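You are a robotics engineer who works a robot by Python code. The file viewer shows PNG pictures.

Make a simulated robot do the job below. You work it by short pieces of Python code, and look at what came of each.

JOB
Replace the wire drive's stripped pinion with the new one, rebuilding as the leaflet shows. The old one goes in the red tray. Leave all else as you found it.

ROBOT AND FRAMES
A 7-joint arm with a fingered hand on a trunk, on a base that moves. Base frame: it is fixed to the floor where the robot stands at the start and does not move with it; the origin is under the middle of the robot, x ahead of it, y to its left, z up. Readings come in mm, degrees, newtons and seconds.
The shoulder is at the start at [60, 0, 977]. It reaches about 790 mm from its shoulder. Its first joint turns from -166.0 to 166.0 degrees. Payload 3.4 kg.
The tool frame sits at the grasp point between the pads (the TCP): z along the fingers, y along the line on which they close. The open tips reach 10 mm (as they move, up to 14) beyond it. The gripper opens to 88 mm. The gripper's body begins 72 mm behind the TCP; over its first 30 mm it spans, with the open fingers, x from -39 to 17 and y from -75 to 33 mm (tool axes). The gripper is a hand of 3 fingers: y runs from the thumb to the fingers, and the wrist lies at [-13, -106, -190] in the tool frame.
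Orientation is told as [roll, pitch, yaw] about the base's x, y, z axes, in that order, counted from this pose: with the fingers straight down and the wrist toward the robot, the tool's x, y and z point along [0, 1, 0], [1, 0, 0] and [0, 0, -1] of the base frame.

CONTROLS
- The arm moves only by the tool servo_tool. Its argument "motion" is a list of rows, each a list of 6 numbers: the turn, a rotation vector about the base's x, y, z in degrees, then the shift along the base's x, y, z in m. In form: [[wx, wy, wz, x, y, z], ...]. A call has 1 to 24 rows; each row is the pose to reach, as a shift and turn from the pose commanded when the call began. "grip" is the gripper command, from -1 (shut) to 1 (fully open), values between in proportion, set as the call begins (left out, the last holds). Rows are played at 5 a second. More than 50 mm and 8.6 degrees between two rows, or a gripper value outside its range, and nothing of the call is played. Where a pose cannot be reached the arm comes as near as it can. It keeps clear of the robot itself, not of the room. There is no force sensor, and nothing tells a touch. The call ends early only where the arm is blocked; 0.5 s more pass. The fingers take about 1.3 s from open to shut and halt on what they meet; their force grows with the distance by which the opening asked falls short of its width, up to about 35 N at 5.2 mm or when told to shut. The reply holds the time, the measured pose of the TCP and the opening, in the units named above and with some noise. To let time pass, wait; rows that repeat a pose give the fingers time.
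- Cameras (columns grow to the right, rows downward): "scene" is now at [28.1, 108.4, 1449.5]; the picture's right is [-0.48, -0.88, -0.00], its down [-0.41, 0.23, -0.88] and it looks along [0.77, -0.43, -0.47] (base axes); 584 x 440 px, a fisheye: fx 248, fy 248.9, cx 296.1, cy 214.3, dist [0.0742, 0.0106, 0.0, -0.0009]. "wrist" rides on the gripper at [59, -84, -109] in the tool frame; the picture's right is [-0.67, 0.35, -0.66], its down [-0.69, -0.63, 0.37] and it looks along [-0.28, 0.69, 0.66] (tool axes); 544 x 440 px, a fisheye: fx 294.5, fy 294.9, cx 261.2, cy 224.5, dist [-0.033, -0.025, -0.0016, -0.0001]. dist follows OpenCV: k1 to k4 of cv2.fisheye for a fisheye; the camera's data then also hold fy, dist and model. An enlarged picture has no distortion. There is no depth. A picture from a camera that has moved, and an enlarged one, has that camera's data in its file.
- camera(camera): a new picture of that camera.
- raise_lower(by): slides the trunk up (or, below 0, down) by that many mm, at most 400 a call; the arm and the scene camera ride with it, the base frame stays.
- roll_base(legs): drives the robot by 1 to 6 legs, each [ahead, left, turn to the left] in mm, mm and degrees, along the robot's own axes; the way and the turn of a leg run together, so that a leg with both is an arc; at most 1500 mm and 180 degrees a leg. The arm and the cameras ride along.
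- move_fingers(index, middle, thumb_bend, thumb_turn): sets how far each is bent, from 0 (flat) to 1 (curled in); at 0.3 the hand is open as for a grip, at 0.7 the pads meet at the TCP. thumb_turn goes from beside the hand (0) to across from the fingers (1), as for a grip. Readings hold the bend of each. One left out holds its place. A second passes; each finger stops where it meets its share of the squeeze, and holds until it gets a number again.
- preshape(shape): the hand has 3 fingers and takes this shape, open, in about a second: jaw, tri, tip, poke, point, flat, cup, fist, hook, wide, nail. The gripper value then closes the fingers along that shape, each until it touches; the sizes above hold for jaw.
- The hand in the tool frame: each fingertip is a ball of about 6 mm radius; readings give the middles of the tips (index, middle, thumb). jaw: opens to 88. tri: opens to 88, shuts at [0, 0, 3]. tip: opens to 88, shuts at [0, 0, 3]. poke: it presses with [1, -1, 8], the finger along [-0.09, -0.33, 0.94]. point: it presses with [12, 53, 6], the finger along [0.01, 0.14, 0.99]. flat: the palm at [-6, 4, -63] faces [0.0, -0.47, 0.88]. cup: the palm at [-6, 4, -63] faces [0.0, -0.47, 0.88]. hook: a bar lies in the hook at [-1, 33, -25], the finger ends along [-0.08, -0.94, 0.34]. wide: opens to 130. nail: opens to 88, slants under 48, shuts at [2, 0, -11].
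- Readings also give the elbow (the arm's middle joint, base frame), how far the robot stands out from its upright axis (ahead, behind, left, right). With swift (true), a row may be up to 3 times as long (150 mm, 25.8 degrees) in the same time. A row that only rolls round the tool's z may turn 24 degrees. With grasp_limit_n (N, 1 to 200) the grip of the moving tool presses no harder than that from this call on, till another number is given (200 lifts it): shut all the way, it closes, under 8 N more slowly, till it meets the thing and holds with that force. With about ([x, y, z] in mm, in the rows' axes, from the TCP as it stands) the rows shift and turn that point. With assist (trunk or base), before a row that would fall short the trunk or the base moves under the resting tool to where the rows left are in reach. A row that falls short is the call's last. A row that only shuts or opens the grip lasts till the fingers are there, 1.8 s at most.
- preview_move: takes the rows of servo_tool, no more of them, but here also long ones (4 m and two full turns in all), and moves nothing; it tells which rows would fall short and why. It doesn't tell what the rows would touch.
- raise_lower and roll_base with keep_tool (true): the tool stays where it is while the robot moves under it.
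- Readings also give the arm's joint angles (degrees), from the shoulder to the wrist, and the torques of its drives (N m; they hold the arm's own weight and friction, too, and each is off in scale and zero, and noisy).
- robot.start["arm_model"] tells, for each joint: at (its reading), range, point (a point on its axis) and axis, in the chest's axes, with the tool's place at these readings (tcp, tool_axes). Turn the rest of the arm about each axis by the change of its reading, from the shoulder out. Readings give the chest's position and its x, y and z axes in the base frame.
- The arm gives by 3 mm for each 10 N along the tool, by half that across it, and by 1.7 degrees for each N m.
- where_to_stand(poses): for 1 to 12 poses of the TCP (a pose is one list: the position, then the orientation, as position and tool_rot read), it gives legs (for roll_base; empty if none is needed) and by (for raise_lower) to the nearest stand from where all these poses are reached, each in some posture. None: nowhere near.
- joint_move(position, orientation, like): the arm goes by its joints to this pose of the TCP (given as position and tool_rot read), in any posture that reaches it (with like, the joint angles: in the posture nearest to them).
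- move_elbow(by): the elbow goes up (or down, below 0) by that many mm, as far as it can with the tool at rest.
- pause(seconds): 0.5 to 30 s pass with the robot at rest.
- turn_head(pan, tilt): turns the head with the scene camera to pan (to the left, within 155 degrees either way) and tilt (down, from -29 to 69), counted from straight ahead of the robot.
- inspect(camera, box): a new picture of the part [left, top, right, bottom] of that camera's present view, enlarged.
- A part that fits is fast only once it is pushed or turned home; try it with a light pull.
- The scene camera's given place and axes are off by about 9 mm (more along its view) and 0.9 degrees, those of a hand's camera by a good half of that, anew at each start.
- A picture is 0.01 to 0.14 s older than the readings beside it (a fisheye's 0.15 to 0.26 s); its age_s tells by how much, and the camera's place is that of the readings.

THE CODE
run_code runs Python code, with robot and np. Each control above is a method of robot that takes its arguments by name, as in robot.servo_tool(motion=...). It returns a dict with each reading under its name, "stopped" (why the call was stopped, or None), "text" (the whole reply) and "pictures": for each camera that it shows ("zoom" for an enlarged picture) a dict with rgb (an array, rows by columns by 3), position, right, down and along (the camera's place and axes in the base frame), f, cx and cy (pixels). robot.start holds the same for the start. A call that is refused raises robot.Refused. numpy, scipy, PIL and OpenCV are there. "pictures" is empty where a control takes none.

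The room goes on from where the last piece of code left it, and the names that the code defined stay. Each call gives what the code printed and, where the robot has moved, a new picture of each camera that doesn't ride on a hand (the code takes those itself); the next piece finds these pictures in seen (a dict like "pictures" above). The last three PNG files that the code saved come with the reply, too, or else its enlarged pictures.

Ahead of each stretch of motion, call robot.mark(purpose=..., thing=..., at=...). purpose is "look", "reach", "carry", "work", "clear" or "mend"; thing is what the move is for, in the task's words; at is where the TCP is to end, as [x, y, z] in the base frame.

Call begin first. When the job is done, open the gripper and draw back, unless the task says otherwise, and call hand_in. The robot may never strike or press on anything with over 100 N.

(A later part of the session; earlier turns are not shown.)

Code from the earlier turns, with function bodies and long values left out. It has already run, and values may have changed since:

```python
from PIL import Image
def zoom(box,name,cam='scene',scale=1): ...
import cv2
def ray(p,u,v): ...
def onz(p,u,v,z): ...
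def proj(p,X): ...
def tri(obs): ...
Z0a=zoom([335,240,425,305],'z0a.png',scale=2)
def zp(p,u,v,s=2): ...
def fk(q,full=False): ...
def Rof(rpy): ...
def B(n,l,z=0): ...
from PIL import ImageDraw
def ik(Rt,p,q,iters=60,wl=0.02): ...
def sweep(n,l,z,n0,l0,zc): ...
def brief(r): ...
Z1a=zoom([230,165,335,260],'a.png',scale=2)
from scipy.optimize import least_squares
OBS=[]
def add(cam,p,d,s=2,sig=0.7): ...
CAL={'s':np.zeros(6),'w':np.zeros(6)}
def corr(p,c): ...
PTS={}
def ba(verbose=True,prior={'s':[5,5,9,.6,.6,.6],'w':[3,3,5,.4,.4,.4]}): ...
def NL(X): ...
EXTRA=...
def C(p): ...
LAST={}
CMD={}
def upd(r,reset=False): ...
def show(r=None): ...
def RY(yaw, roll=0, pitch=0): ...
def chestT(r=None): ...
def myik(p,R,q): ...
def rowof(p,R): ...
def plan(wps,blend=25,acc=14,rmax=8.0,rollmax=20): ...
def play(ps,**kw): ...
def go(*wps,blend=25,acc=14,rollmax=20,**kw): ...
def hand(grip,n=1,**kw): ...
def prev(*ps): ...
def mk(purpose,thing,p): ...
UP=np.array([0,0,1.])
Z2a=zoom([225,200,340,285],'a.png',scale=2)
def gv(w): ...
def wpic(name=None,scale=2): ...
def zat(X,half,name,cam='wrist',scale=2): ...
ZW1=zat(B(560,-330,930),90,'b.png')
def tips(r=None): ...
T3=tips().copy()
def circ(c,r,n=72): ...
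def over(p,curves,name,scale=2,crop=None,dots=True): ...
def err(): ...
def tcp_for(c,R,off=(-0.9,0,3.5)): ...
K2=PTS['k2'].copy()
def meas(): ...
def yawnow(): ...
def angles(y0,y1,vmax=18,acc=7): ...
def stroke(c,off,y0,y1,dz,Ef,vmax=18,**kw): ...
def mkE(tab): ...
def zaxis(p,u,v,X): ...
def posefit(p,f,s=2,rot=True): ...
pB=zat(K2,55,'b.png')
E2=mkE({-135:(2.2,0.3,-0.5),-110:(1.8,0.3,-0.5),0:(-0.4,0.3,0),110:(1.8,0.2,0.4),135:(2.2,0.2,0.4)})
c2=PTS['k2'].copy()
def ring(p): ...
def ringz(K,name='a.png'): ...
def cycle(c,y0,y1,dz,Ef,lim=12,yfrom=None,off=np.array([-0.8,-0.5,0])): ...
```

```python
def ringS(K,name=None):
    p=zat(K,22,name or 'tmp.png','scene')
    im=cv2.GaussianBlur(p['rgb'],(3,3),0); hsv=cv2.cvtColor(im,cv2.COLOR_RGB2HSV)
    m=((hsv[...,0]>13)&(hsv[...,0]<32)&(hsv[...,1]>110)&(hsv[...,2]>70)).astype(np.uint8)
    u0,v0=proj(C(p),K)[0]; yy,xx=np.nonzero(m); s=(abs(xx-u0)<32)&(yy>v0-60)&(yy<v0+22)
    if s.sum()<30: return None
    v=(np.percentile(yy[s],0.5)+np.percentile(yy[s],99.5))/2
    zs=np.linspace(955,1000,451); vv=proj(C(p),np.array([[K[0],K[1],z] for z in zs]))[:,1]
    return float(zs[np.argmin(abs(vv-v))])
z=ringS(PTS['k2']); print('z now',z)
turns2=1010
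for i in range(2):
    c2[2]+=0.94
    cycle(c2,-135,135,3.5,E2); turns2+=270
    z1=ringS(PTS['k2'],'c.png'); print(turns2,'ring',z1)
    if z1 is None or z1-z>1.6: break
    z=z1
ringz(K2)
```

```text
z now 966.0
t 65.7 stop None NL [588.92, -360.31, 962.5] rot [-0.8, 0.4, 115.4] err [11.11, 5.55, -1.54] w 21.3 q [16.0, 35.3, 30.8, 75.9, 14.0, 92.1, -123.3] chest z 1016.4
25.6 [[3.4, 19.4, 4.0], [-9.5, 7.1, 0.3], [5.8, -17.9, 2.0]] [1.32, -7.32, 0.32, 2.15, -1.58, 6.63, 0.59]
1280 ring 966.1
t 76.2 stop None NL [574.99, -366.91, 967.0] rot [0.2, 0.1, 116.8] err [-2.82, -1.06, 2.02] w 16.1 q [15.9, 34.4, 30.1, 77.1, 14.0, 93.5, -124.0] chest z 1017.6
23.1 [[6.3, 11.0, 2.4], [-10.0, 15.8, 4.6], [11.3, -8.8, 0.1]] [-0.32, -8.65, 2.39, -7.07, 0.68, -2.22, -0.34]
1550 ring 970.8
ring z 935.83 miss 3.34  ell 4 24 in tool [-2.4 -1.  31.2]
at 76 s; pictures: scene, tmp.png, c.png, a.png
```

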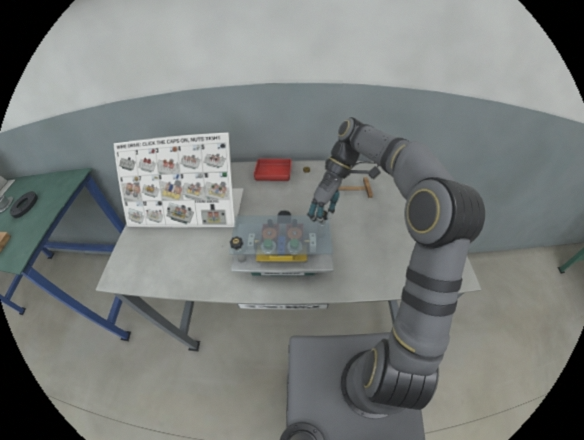

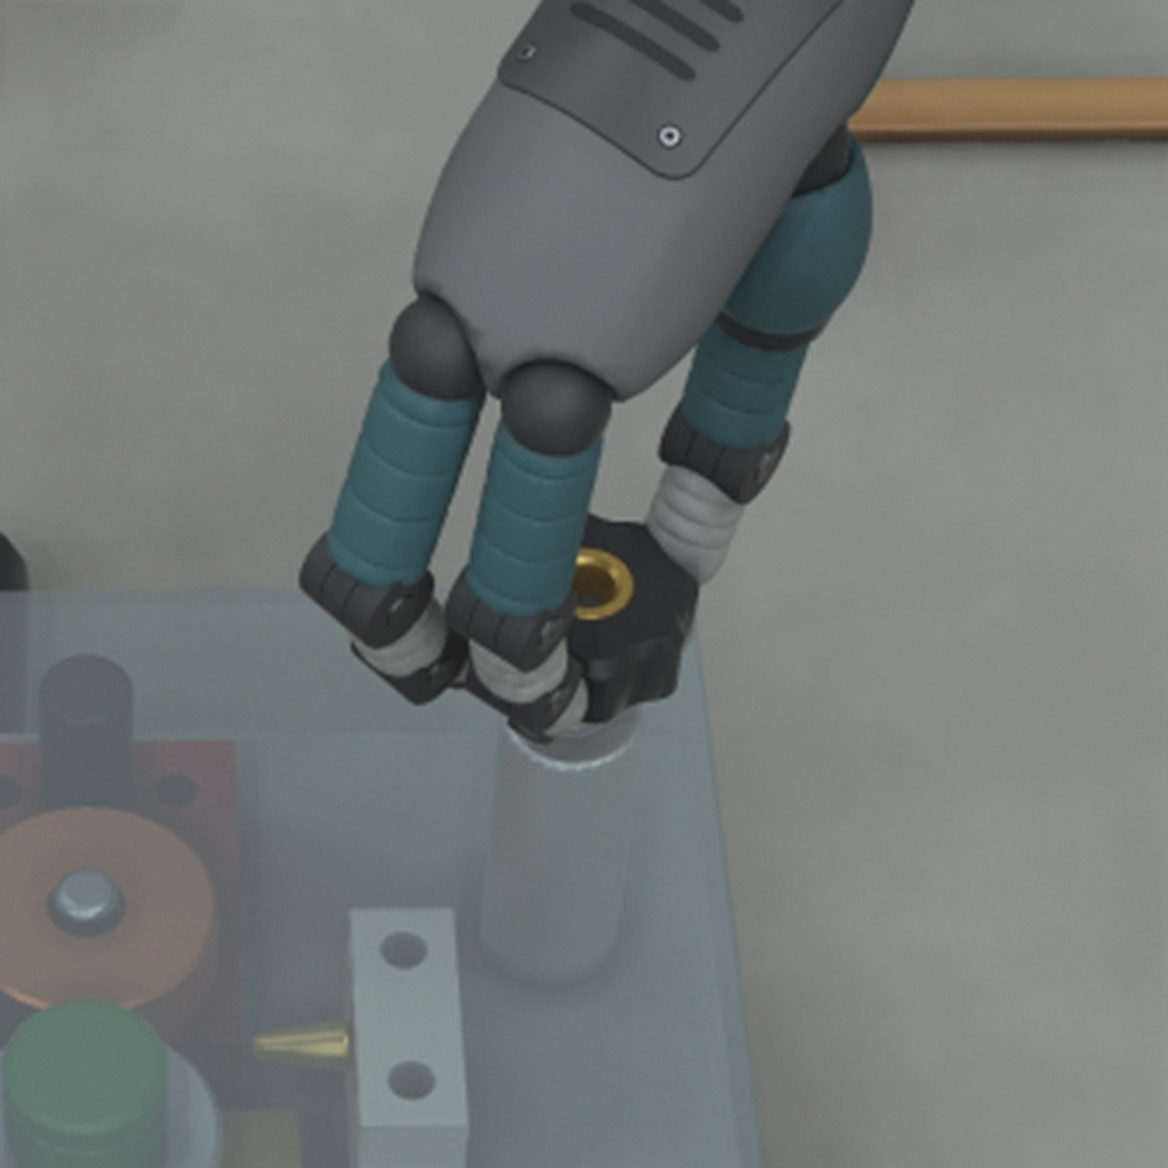

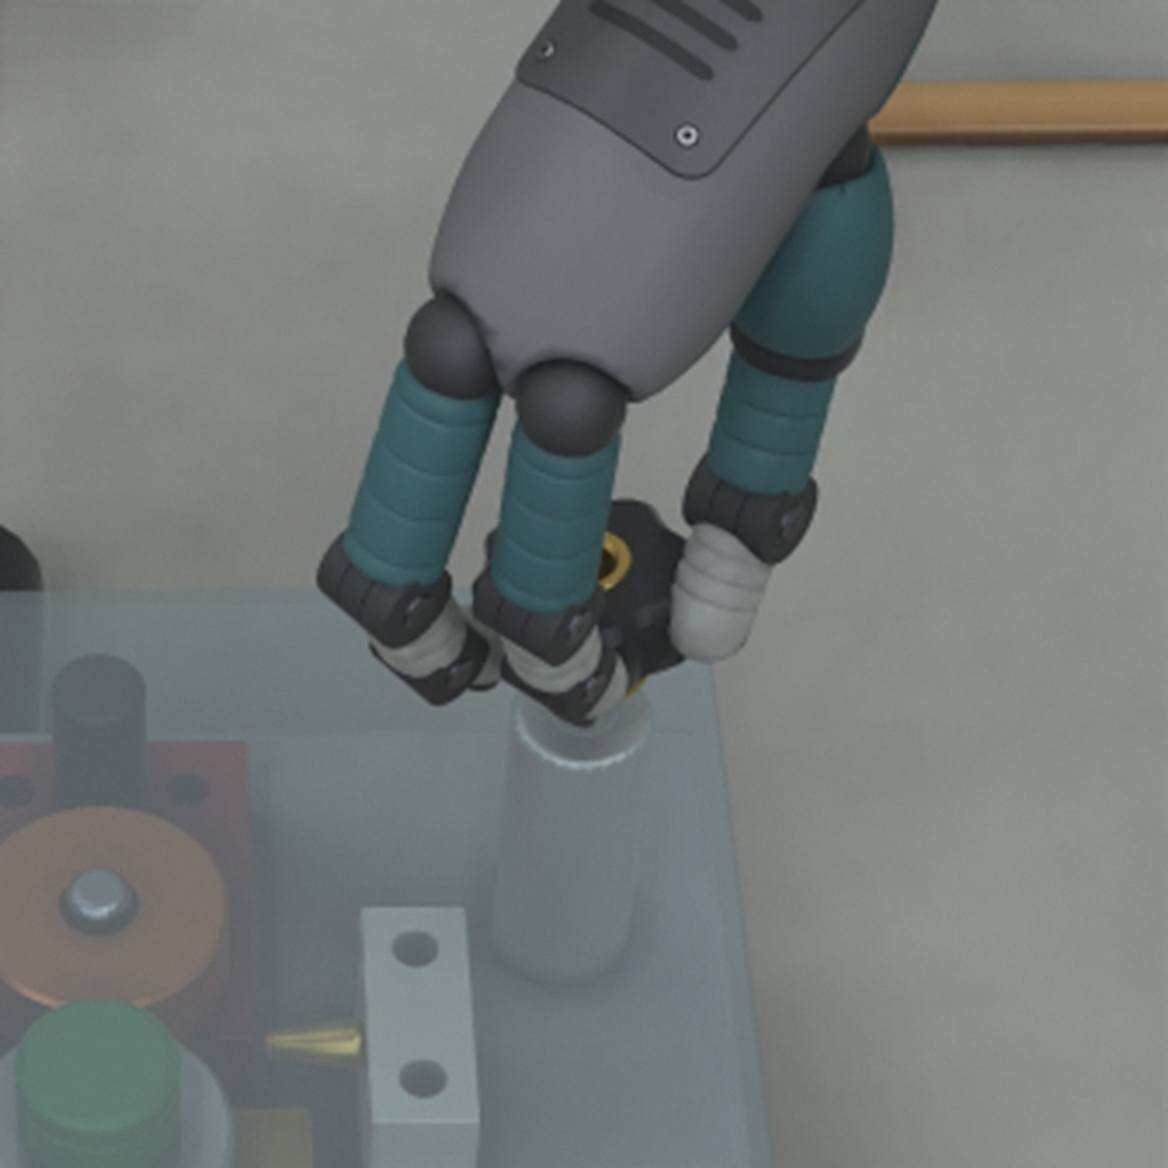

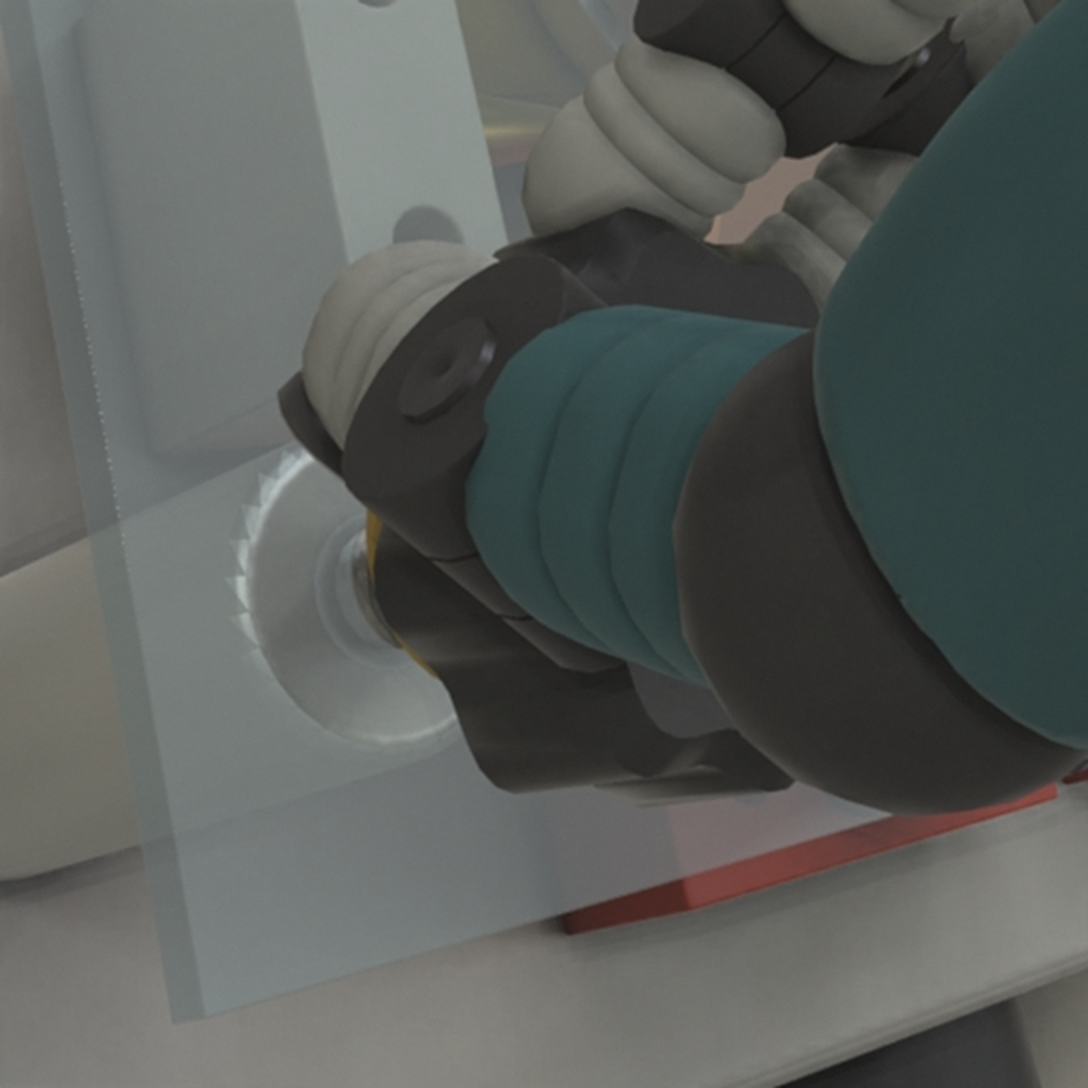

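```python
mk('mend','right nut',CMD['p'])
hand(gv(50)); show(); print(LAST['fingertips'],LAST['joint torques'])
print(ringS(PTS['k2'],'c.png')); ringz(K2)
```

```text
t 77.7 stop None NL [578.79, -365.97, 966.5] rot [0.1, 0.2, 116.9] err [0.97, -0.12, 1.52] w 49.9 q [15.7, 34.8, 30.1, 76.3, 13.8, 93.6, -124.0] chest z 1017.8
[[4.8, 31.8, 3.0], [-8.2, 30.4, 3.5], [-0.1, -32.7, 2.4]] [0.67, -9.02, 1.85, -4.17, 0.37, 0.26, 0.04]
965.8
ring z 965.01 miss 0.02  ell 91 121 in tool [-1.8 -0.8  1.5]
at 78 s; pictures: scene, c.png, a.png
```

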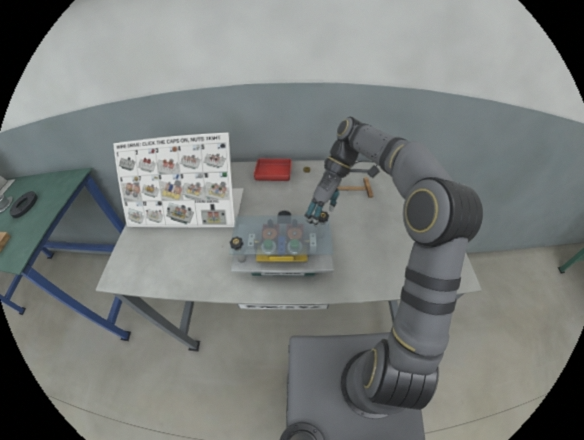

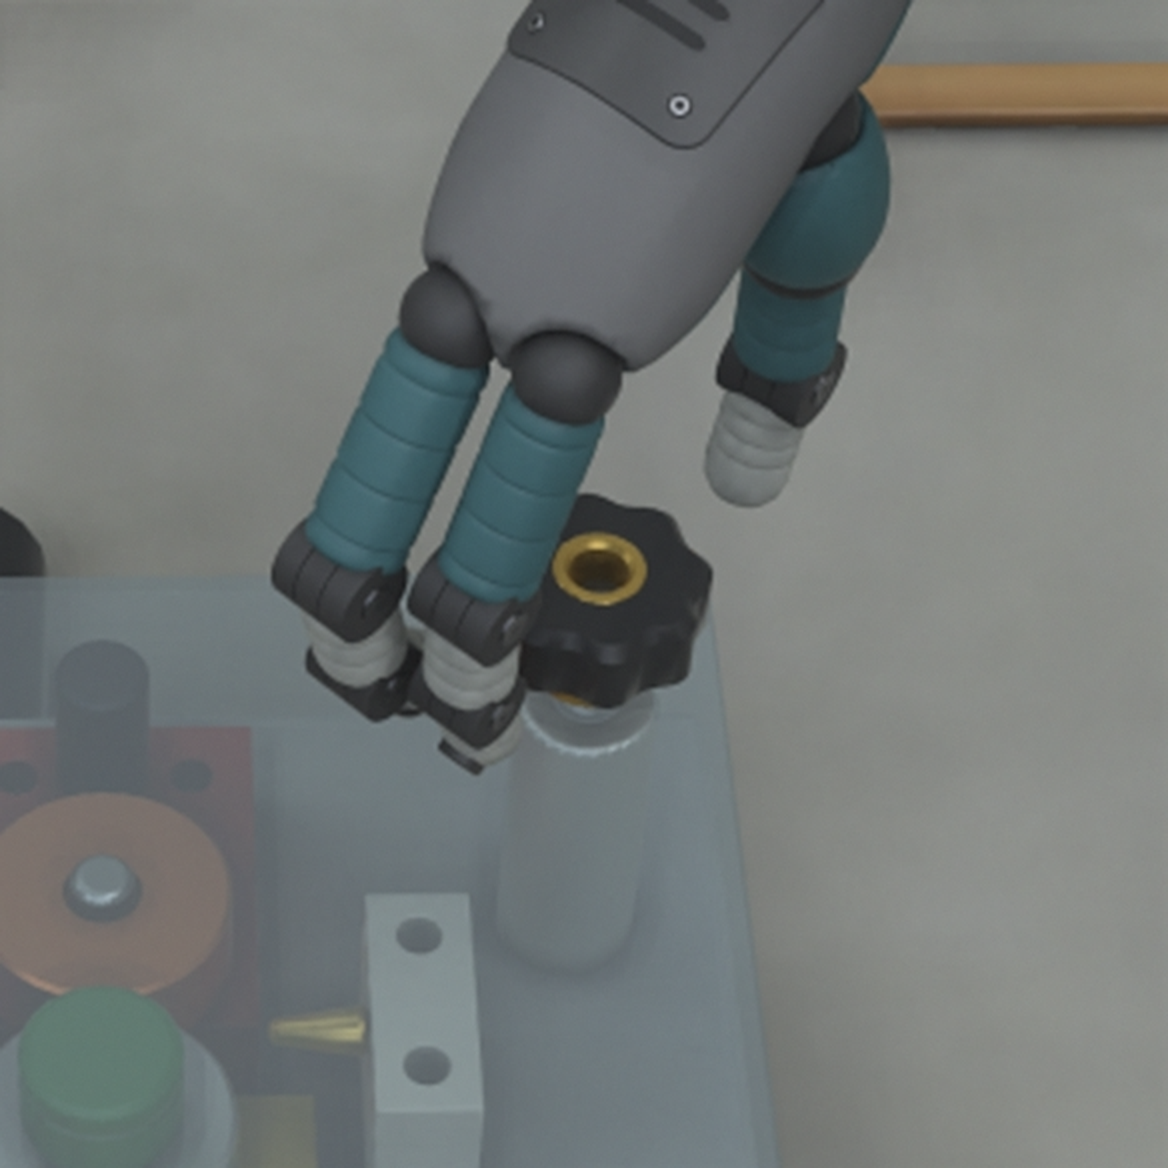

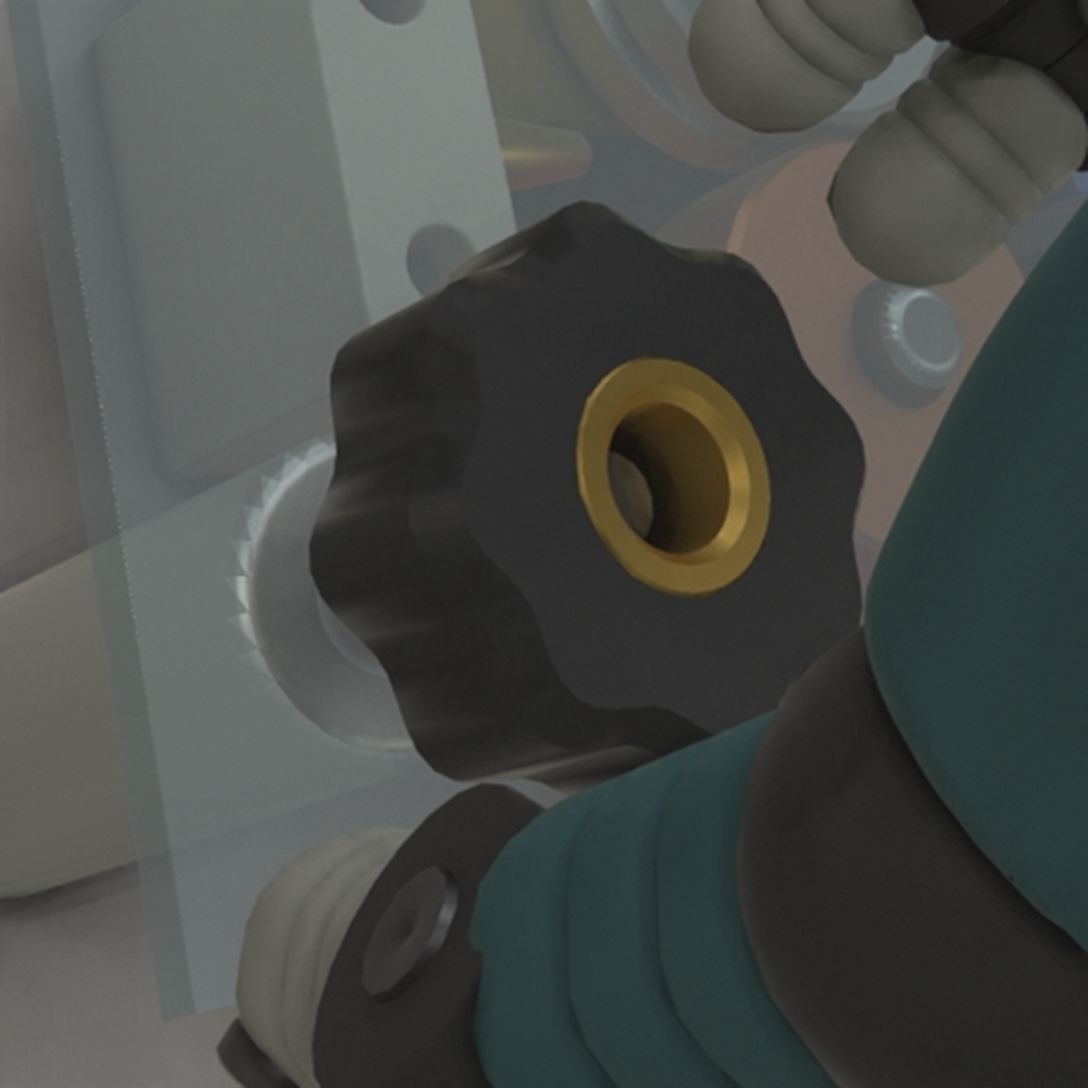

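```python
def ortho(p,c,half,res=10,name=None,marks=(),grid=10,contrast=False):
    """top view of the plane z=c[2]; up = bench normal, right = bench right"""
    N=int(2*half*res); a=(np.arange(N)-N/2+.5)/res
    U,V=np.meshgrid(a,-a); X=np.array(c)+U.reshape(-1,1)*B(0,-1)+V.reshape(-1,1)*B(1,0)
    uv=proj(C(p),X).astype(np.float32).reshape(N,N,2)
    im=cv2.remap(p['rgb'],uv[...,0],uv[...,1],cv2.INTER_CUBIC)
    if contrast: im=(255*(im/255.)**0.5).astype(np.uint8)
    im=Image.fromarray(im); d=ImageDraw.Draw(im)
    def px(X):
        e=NL(np.array(X)-c); return N/2-e[1]*res-.5,N/2-e[0]*res-.5
    if grid:
        for i in range(-int(half//grid),int(half//grid)+1):
            for j in range(-int(half//grid),int(half//grid)+1):
                u,v=N/2+i*grid*res-.5,N/2+j*grid*res-.5; d.line([u-3,v,u+3,v],fill='cyan'); d.line([u,v-3,u,v+3],fill='cyan')
    for X,r in marks:
        u,v=px(X); d.ellipse([u-r*res,v-r*res,u+r*res,v+r*res],outline='red')
    if name: im.save(name)
    return im
p=zat(K2,55,'tmp.png'); c=PTS['k2'].copy(); c[2]=964.5
ortho(p,c,32,12,'a.png',marks=[(t,6) for t in tips()]+[(c,16.5)],contrast=True)
c[2]=961.5
ortho(pB,c,32,12,'b.png',marks=[(c,16.5)],contrast=True)
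```

```text
at 78 s; pictures: tmp.png, a.png, b.png
```

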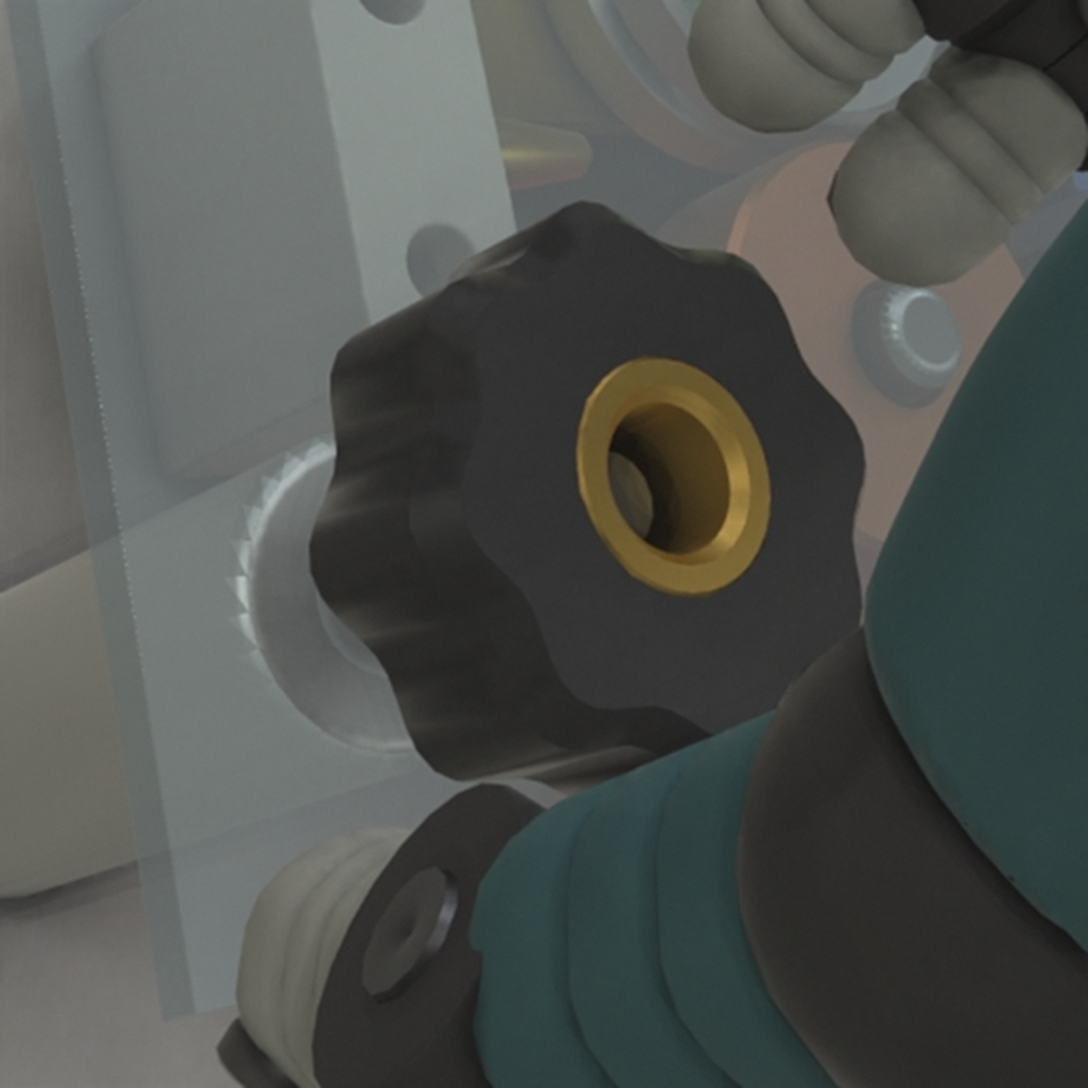

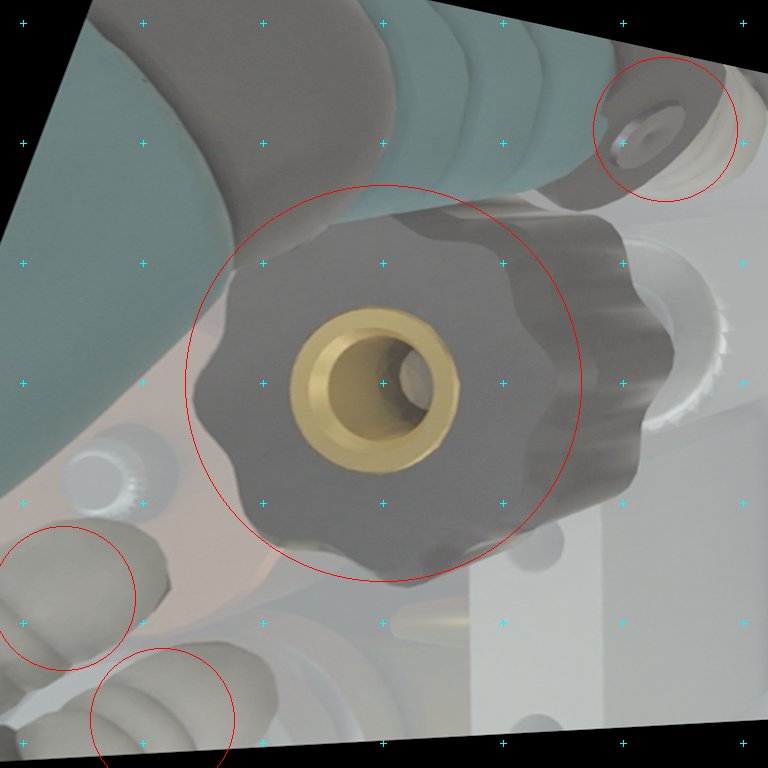

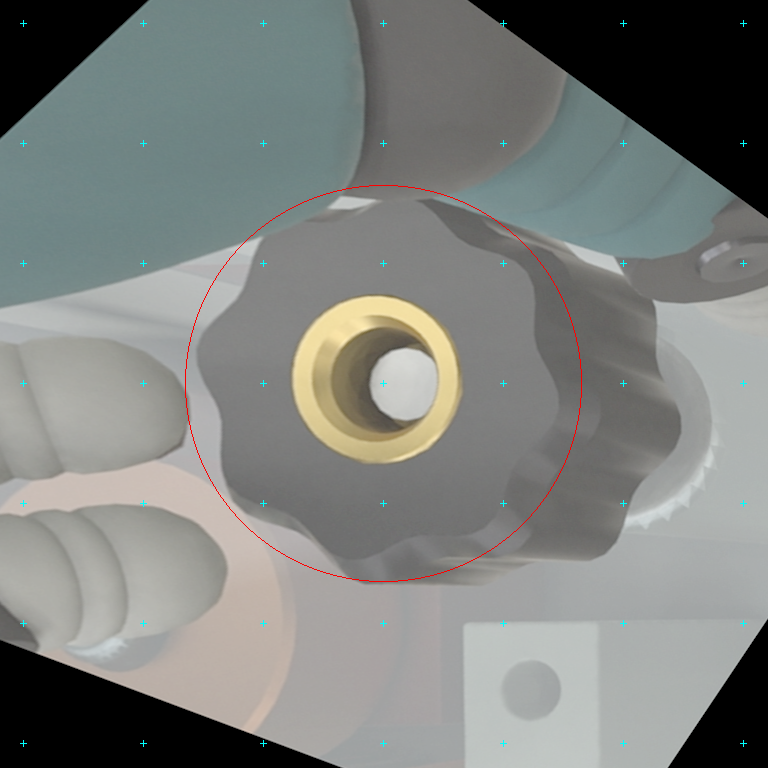

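```python
add('s',Z1a,dict(sp=(566,244))); add('s',Z0a,dict(sp=(161,288))); add('s',Z2a,dict(sp=(566,180))); add('w',ZW1,dict(sp=(805,40)),sig=1)
print('speck',NL(tri([(C(o[2]),o[3],o[4]) for o in OBS if o[0]=='sp'])[0]))
c2[2]=962.3; off=np.array([-1.0,-0.5,0])
mk('mend','right nut',c2)
stroke(c2,off,135,29,0,E2,vmax=20); show(); print(LAST['joint torques']); ringz(K2)
```

```text
speck [ 768.4 -235.2  821.1]
t 79.9 stop None NL [582.04, -365.32, 963.2] rot [-0.1, 0.2, 10.7] err [1.34, -0.72, 1.01] w 49.7 q [19.5, -3.3, 26.8, 122.9, 30.5, 28.5, -44.3] chest z 1017.8
[0.42, -4.11, 0.1, -4.83, 0.13, -0.33, 0.13]
ring z 963.48 miss 0.62  ell 93 124 in tool [ 1.2 -0.9 -0.3]
at 80 s; pictures: scene, a.png
```

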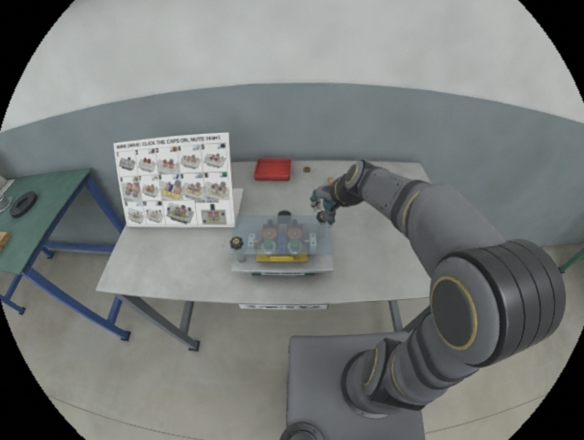

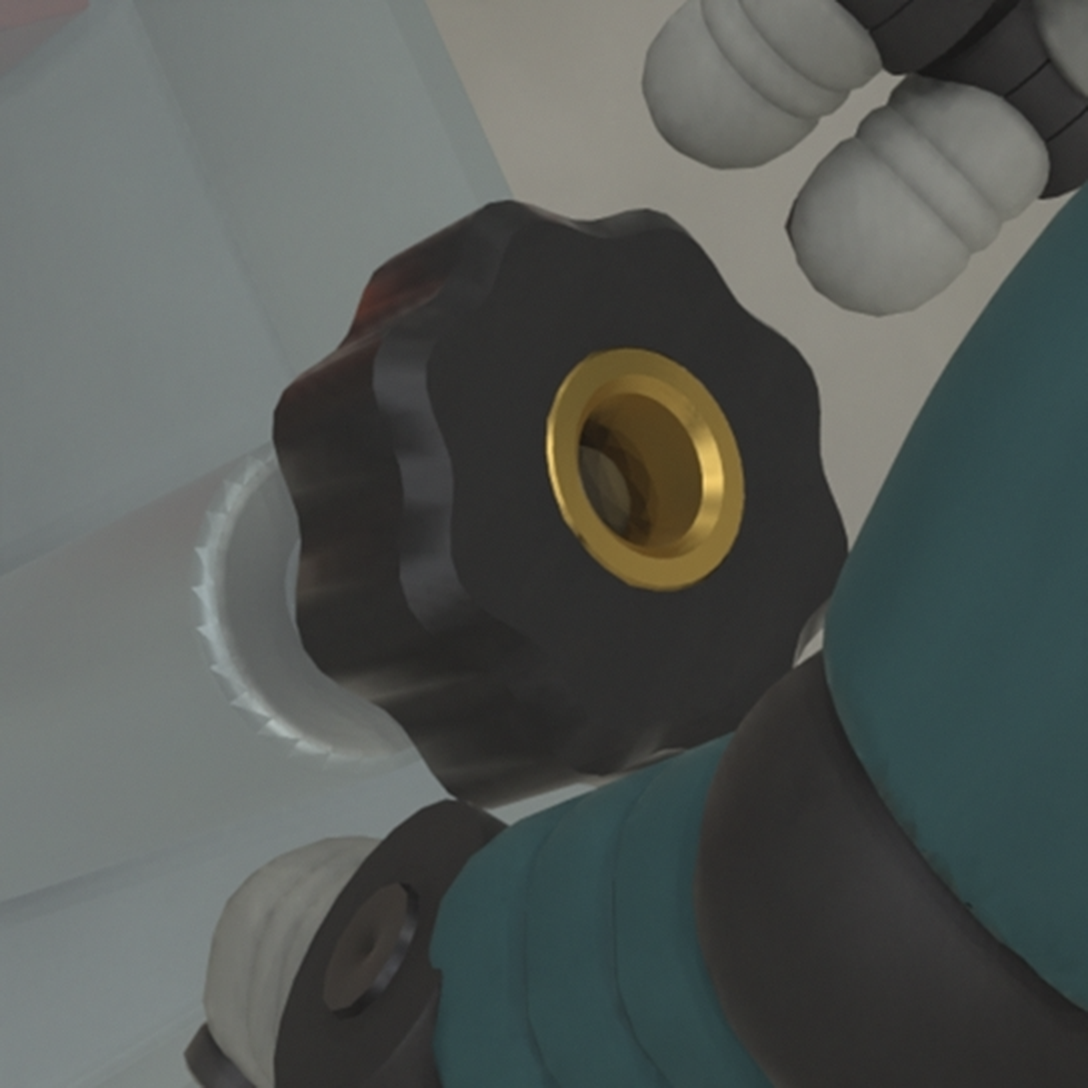

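```python
p=zat(K2+UP*5+Rof(LAST['tool_rot'])@np.array([0,12,0]),60,'tmp.png')
def ballrim(p,c,r,n=60):
    o=C(p)['position']; d=c-o; D=np.linalg.norm(d); d/=D
    a=np.cross(d,UP); a/=np.linalg.norm(a); b=np.cross(d,a); t=np.linspace(0,2*np.pi,n)
    return c-d*r*r/D+r*np.sqrt(1-r*r/D/D)*(np.outer(np.cos(t),a)+np.outer(np.sin(t),b))
c=PTS['k2'].copy(); c[2]=965.7
over(p,[ballrim(p,t,6) for t in tips()]+[circ(c,7)],'a.png')
pS=zat(K2,22,'tmp.png','scene'); over(pS,[ballrim(pS,t,6) for t in tips()]+[circ(c,7)],'b.png')
ZW6=zat(B(590,-330,920),110,'c.png')
```

```text
at 80 s; pictures: tmp.png, b.png, c.png
```

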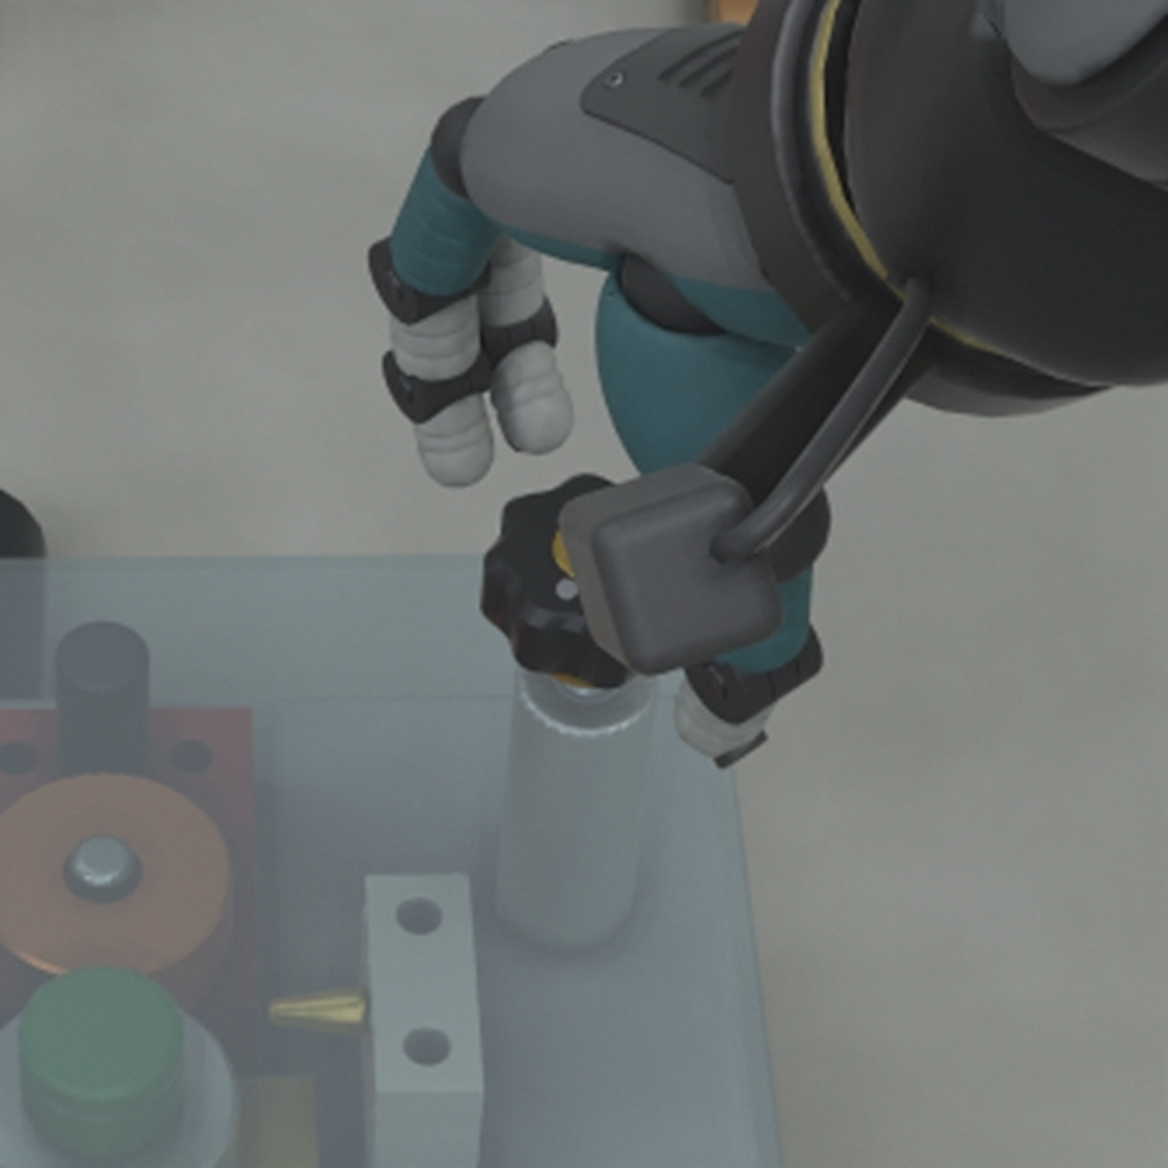

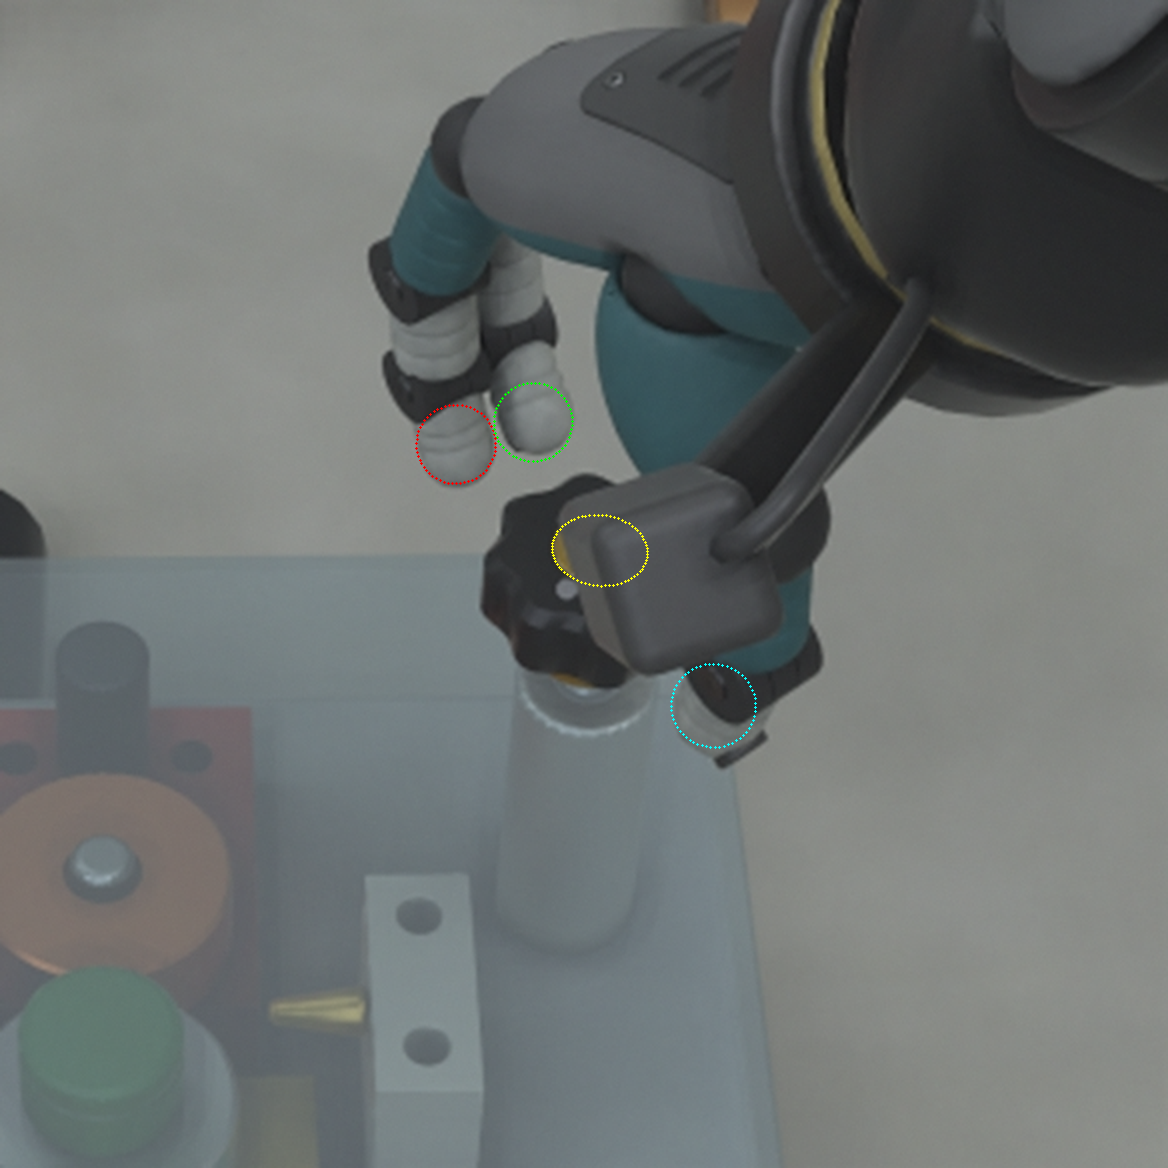

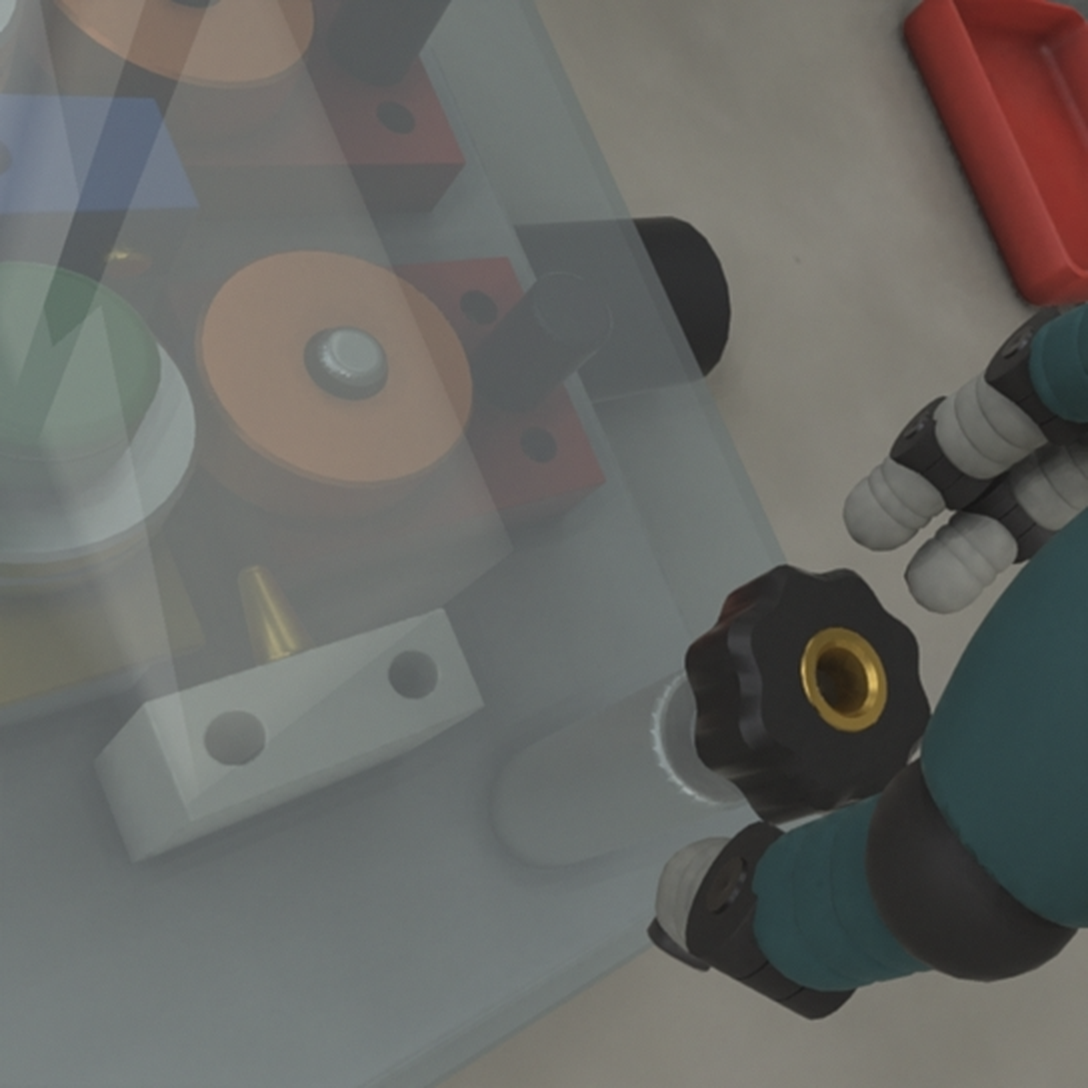

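```python
def zoom(box,name=None,cam='scene',scale=2):
    p=robot.inspect(camera=cam,box=[int(b) for b in box])['pictures']['zoom']
    if name:
        im=Image.fromarray(p['rgb']); im.resize((int(im.width*scale),int(im.height*scale)),Image.LANCZOS).save(name)
    return p
f6=dict(wR1=(234,738),wR2=(412,674),pR=(352,351),rRL=(478,307),rRR=(538,444),rBR=(606,484),bBR=(199,209),bBL=(153,98),wRf=(191,821),sp=(797,260))
PTS['sp']=tri([(C(o[2]),o[3],o[4]) for o in OBS if o[0]=='sp'])[0]
posefit(ZW6,f6)
add('w',ZW6,f6,sig=1)
add('w',ZW6,dict(k2up=(844,679)),sig=1); add('w',p0:=zat(K2,55,None),{},sig=1)
print(ring(p0))
EXTRA.append(lambda P:P['k2up']-P['k2']-UP*3.75 if 'k2up' in P else np.zeros(3))
over(p,[ballrim(p,t,6) for t in tips()]+[circ(c,7)],'a.png')
```

```text
true-reading [1.15, -0.5, 0.96] [0.02, -0.07, 0.2] res [-0.1, -0.1, 0.3, 0.5, 0.3, 1.4, 0.5, 0.1, 0.7, 0.4, -0.6, -0.5, -1.2, -1.7, 0.2, 0.8, 0.0, -0.6, -0.2, -0.2]
(322.16571044921875, 233.96112060546875, 93.20039367675781, 124.44454956054688)
at 80 s; pictures: a.png
```

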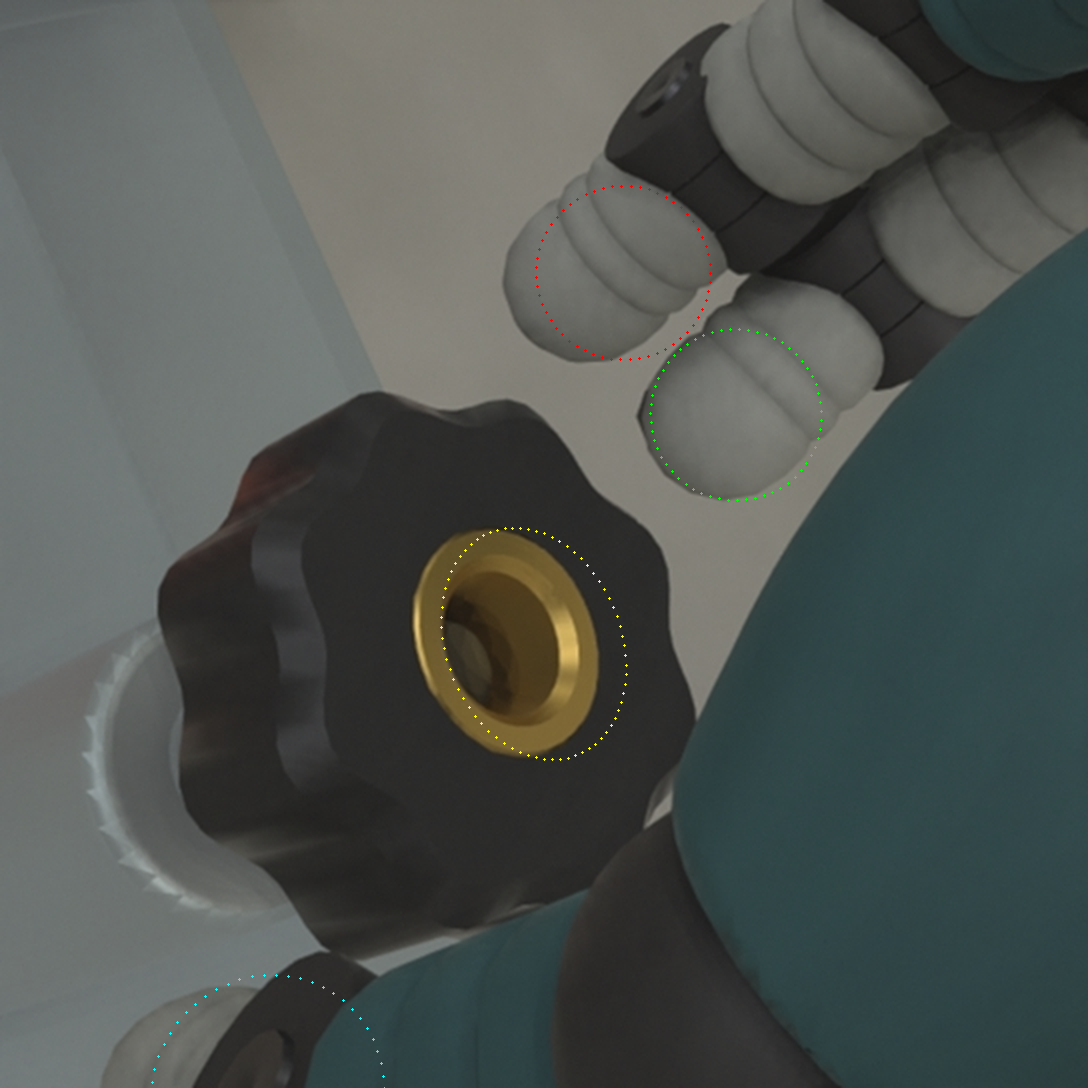

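```python
import inspect as _i
OBS[:]=[o for o in OBS if not (o[0] in('tI3','tM3') and o[1]=='w')]
add('w',p0,dict(k2up=(644.8,468.4)),sig=1.5)
T6=tips().copy()
add('s',pS,dict(tI6=(456,447),tM6=(535,415),wR1=(427,1047),wR2=(419,916),pR=(102,862),rRR=(190,757),rBR=(251,709)),sig=1.5)
PTS['tI6']=T6[0];PTS['tM6']=T6[1];PTS['k2up']=PTS['k2']+UP*3.75
EXTRA[1]=lambda P:np.r_[P['tI3']-T3[0],P['tM3']-T3[1],P['tI6']-T6[0],P['tM6']-T6[1]]/0.9
EXTRA[2]=lambda P:(P['k2up']-P['k2']-UP*3.75)/0.15
KEEP={'tI3','tM3','tI6','tM6','k2up'}
def ba(verbose=True,prior={'s':[6,6,9,.6,.6,.6],'w':[4,4,5,.4,.4,.4]},pw=(.5,.1)):
    names=sorted({o[0] for o in OBS}); names=[n for n in names if n in KEEP or len({id(o[2]) for o in OBS if o[0]==n})>=2]
    ob=[o for o in OBS if o[0] in names]
    pics={}
    for o in ob: pics.setdefault(id(o[2]),[o[1],o[2],[]])[2].append(o)
    keys={}
    for k,(cam,p,_) in pics.items():
        for kk,(c2_,pos,al) in keys.items():
            if c2_==cam and np.linalg.norm(pos-p['position'])<0.8 and np.linalg.norm(al-p['along'])<0.005: pics[k].append(kk);break
        else:
            kk=len(keys); keys[kk]=(cam,np.array(p['position']),np.array(p['along'])); pics[k].append(kk)
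    X0=[PTS[n] if n in PTS else tri([(corr(o[2],CAL[o[1]]),o[3],o[4]) for o in ob if o[0]==n])[0] for n in names]
    idx={n:i for i,n in enumerate(names)}; nk=len(keys)
    ps=np.array([[pw[0]]*3+[pw[1]]*3 if keys[k][0]=='w' else [.4]*3+[.06]*3 for k in range(nk)])
    def res(x,det=False):
        cal={'s':x[:6],'w':x[6:12]}; E=x[12:12+6*nk].reshape(-1,6); X=x[12+6*nk:].reshape(-1,3)
        out=[cal['s']/prior['s'],cal['w']/prior['w'],(E/ps).ravel()]; D=[]
        for cam,p,os_,kk in pics.values():
            q=corr(p,cal[cam]+E[kk]); uv=proj(q,X[[idx[o[0]] for o in os_]])
            e=(uv-np.array([[o[3],o[4]] for o in os_])); out.append((e/np.array([[o[5]] for o in os_])).ravel())
            if det: D+=[(o[0],kk,ee) for o,ee in zip(os_,e)]
        P={n:X[i] for n,i in idx.items()}
        for f in EXTRA: out.append(np.atleast_1d(f(P)))
        return D if det else np.concatenate(out)
    s=least_squares(res,np.r_[CAL['s'],CAL['w'],np.zeros(6*nk),np.ravel(X0)],loss='soft_l1',f_scale=2)
    CAL['s']=s.x[:6];CAL['w']=s.x[6:12]
    for n,X in zip(names,s.x[12+6*nk:].reshape(-1,3)): PTS[n]=X
    sd=np.sqrt(np.diag(np.linalg.pinv(s.jac.T@s.jac))); D=res(s.x,True)
    if verbose:
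        print('cal',np.round(CAL['s'],2).tolist(),np.round(CAL['w'],2).tolist(),'sd',np.round(sd[:12],2).tolist())
        print('rms',np.sqrt(np.mean([e@e for _,_,e in D])),'big',[(n,k,np.round(e,1).tolist()) for n,k,e in D if np.linalg.norm(e)>2.5])
        for k in range(nk): print('  pose',k,keys[k][0],np.round(s.x[12+6*k:18+6*k],2).tolist())
    return dict(zip(names,sd[12+6*nk:].reshape(-1,3)))
sd=ba()
for n in ('k1','k2','capR','pR','wR1','pin','r1','cFL','cFR','cBL','pFL','b1','yFR','sp'): print(n,NL(PTS[n]),sd[n])
c=PTS['k2up']; over(p,[ballrim(p,t,6) for t in tips()]+[circ(c,7)],'a.png'); pm,Rm=meas(); print(Rm.T@(c-pm))
```

```text
cal [-6.56, 10.73, 4.74, -0.27, -0.9, -0.16] [7.22, 4.38, -4.92, 0.12, -0.5, -0.19] sd [1.23, 1.36, 1.59, 0.11, 0.1, 0.1, 0.75, 0.52, 0.82, 0.1, 0.11, 0.11]
rms 0.6429091549746346 big [('capL', 2, [2.9, -1.2])]
  pose 0 s [-0.08, -0.23, 0.06, 0.04, -0.02, 0.02]
  pose 1 s [0.13, 0.09, -0.11, 0.01, 0.03, -0.01]
  pose 2 w [0.29, -0.14, -0.09, 0.06, 0.11, 0.01]
  pose 3 s [0.0, 0.12, 0.06, -0.02, 0.0, -0.02]
  pose 4 w [-0.14, 0.71, -0.08, -0.13, -0.03, -0.06]
  pose 5 w [-0.68, 0.61, 0.08, -0.06, -0.07, 0.1]
  pose 6 s [-0.03, 0.03, -0.02, -0.01, -0.01, 0.0]
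  pose 7 w [-0.12, -0.65, -0.05, 0.06, -0.02, 0.01]
  pose 8 w [-0.01, -0.41, 0.22, 0.02, -0.05, -0.02]
  pose 9 w [0.84, 0.02, -0.12, 0.03, 0.03, -0.04]
  pose 10 s [-0.05, 0.02, 0.01, -0.01, -0.01, 0.01]
k1 [ 498.2 -150.1  962. ] [0.6 0.6 0.9]
k2 [ 580.7 -365.4  961.8] [0.3 0.3 0.9]
capR [ 519.5 -291.9  929.7] [0.4 0.4 0.9]
pR [ 560.3 -291.6  917.5] [0.4 0.4 0.9]
wR1 [ 528.3 -339.9  913.9] [0.4 0.3 0.9]
pin [ 948.9 -334.6  830.9] [2.  1.3 1.8]
r1 [ 793.  -416.8  833.1] [1.3 1.2 1.6]
cFL [ 476.4 -130.5  939.3] [0.7 0.6 0.9]
cFR [ 479.  -386.3  939.2] [0.5 0.5 0.9]
cBL [ 599.8 -128.9  939.3] [0.8 0.7 0.9]
pFL [ 465.6 -124.9  878.2] [0.8 0.6 1. ]
b1 [ 504.8 -258.2  917.9] [0.5 0.4 0.9]
yFR [ 485.9 -324.3  897.6] [0.4 0.4 0.9]
sp [ 769.  -235.4  819.5] [1.1 0.7 1.4]
[ 0.7 -1.3 -2.3]
at 80 s; pictures: a.png
```

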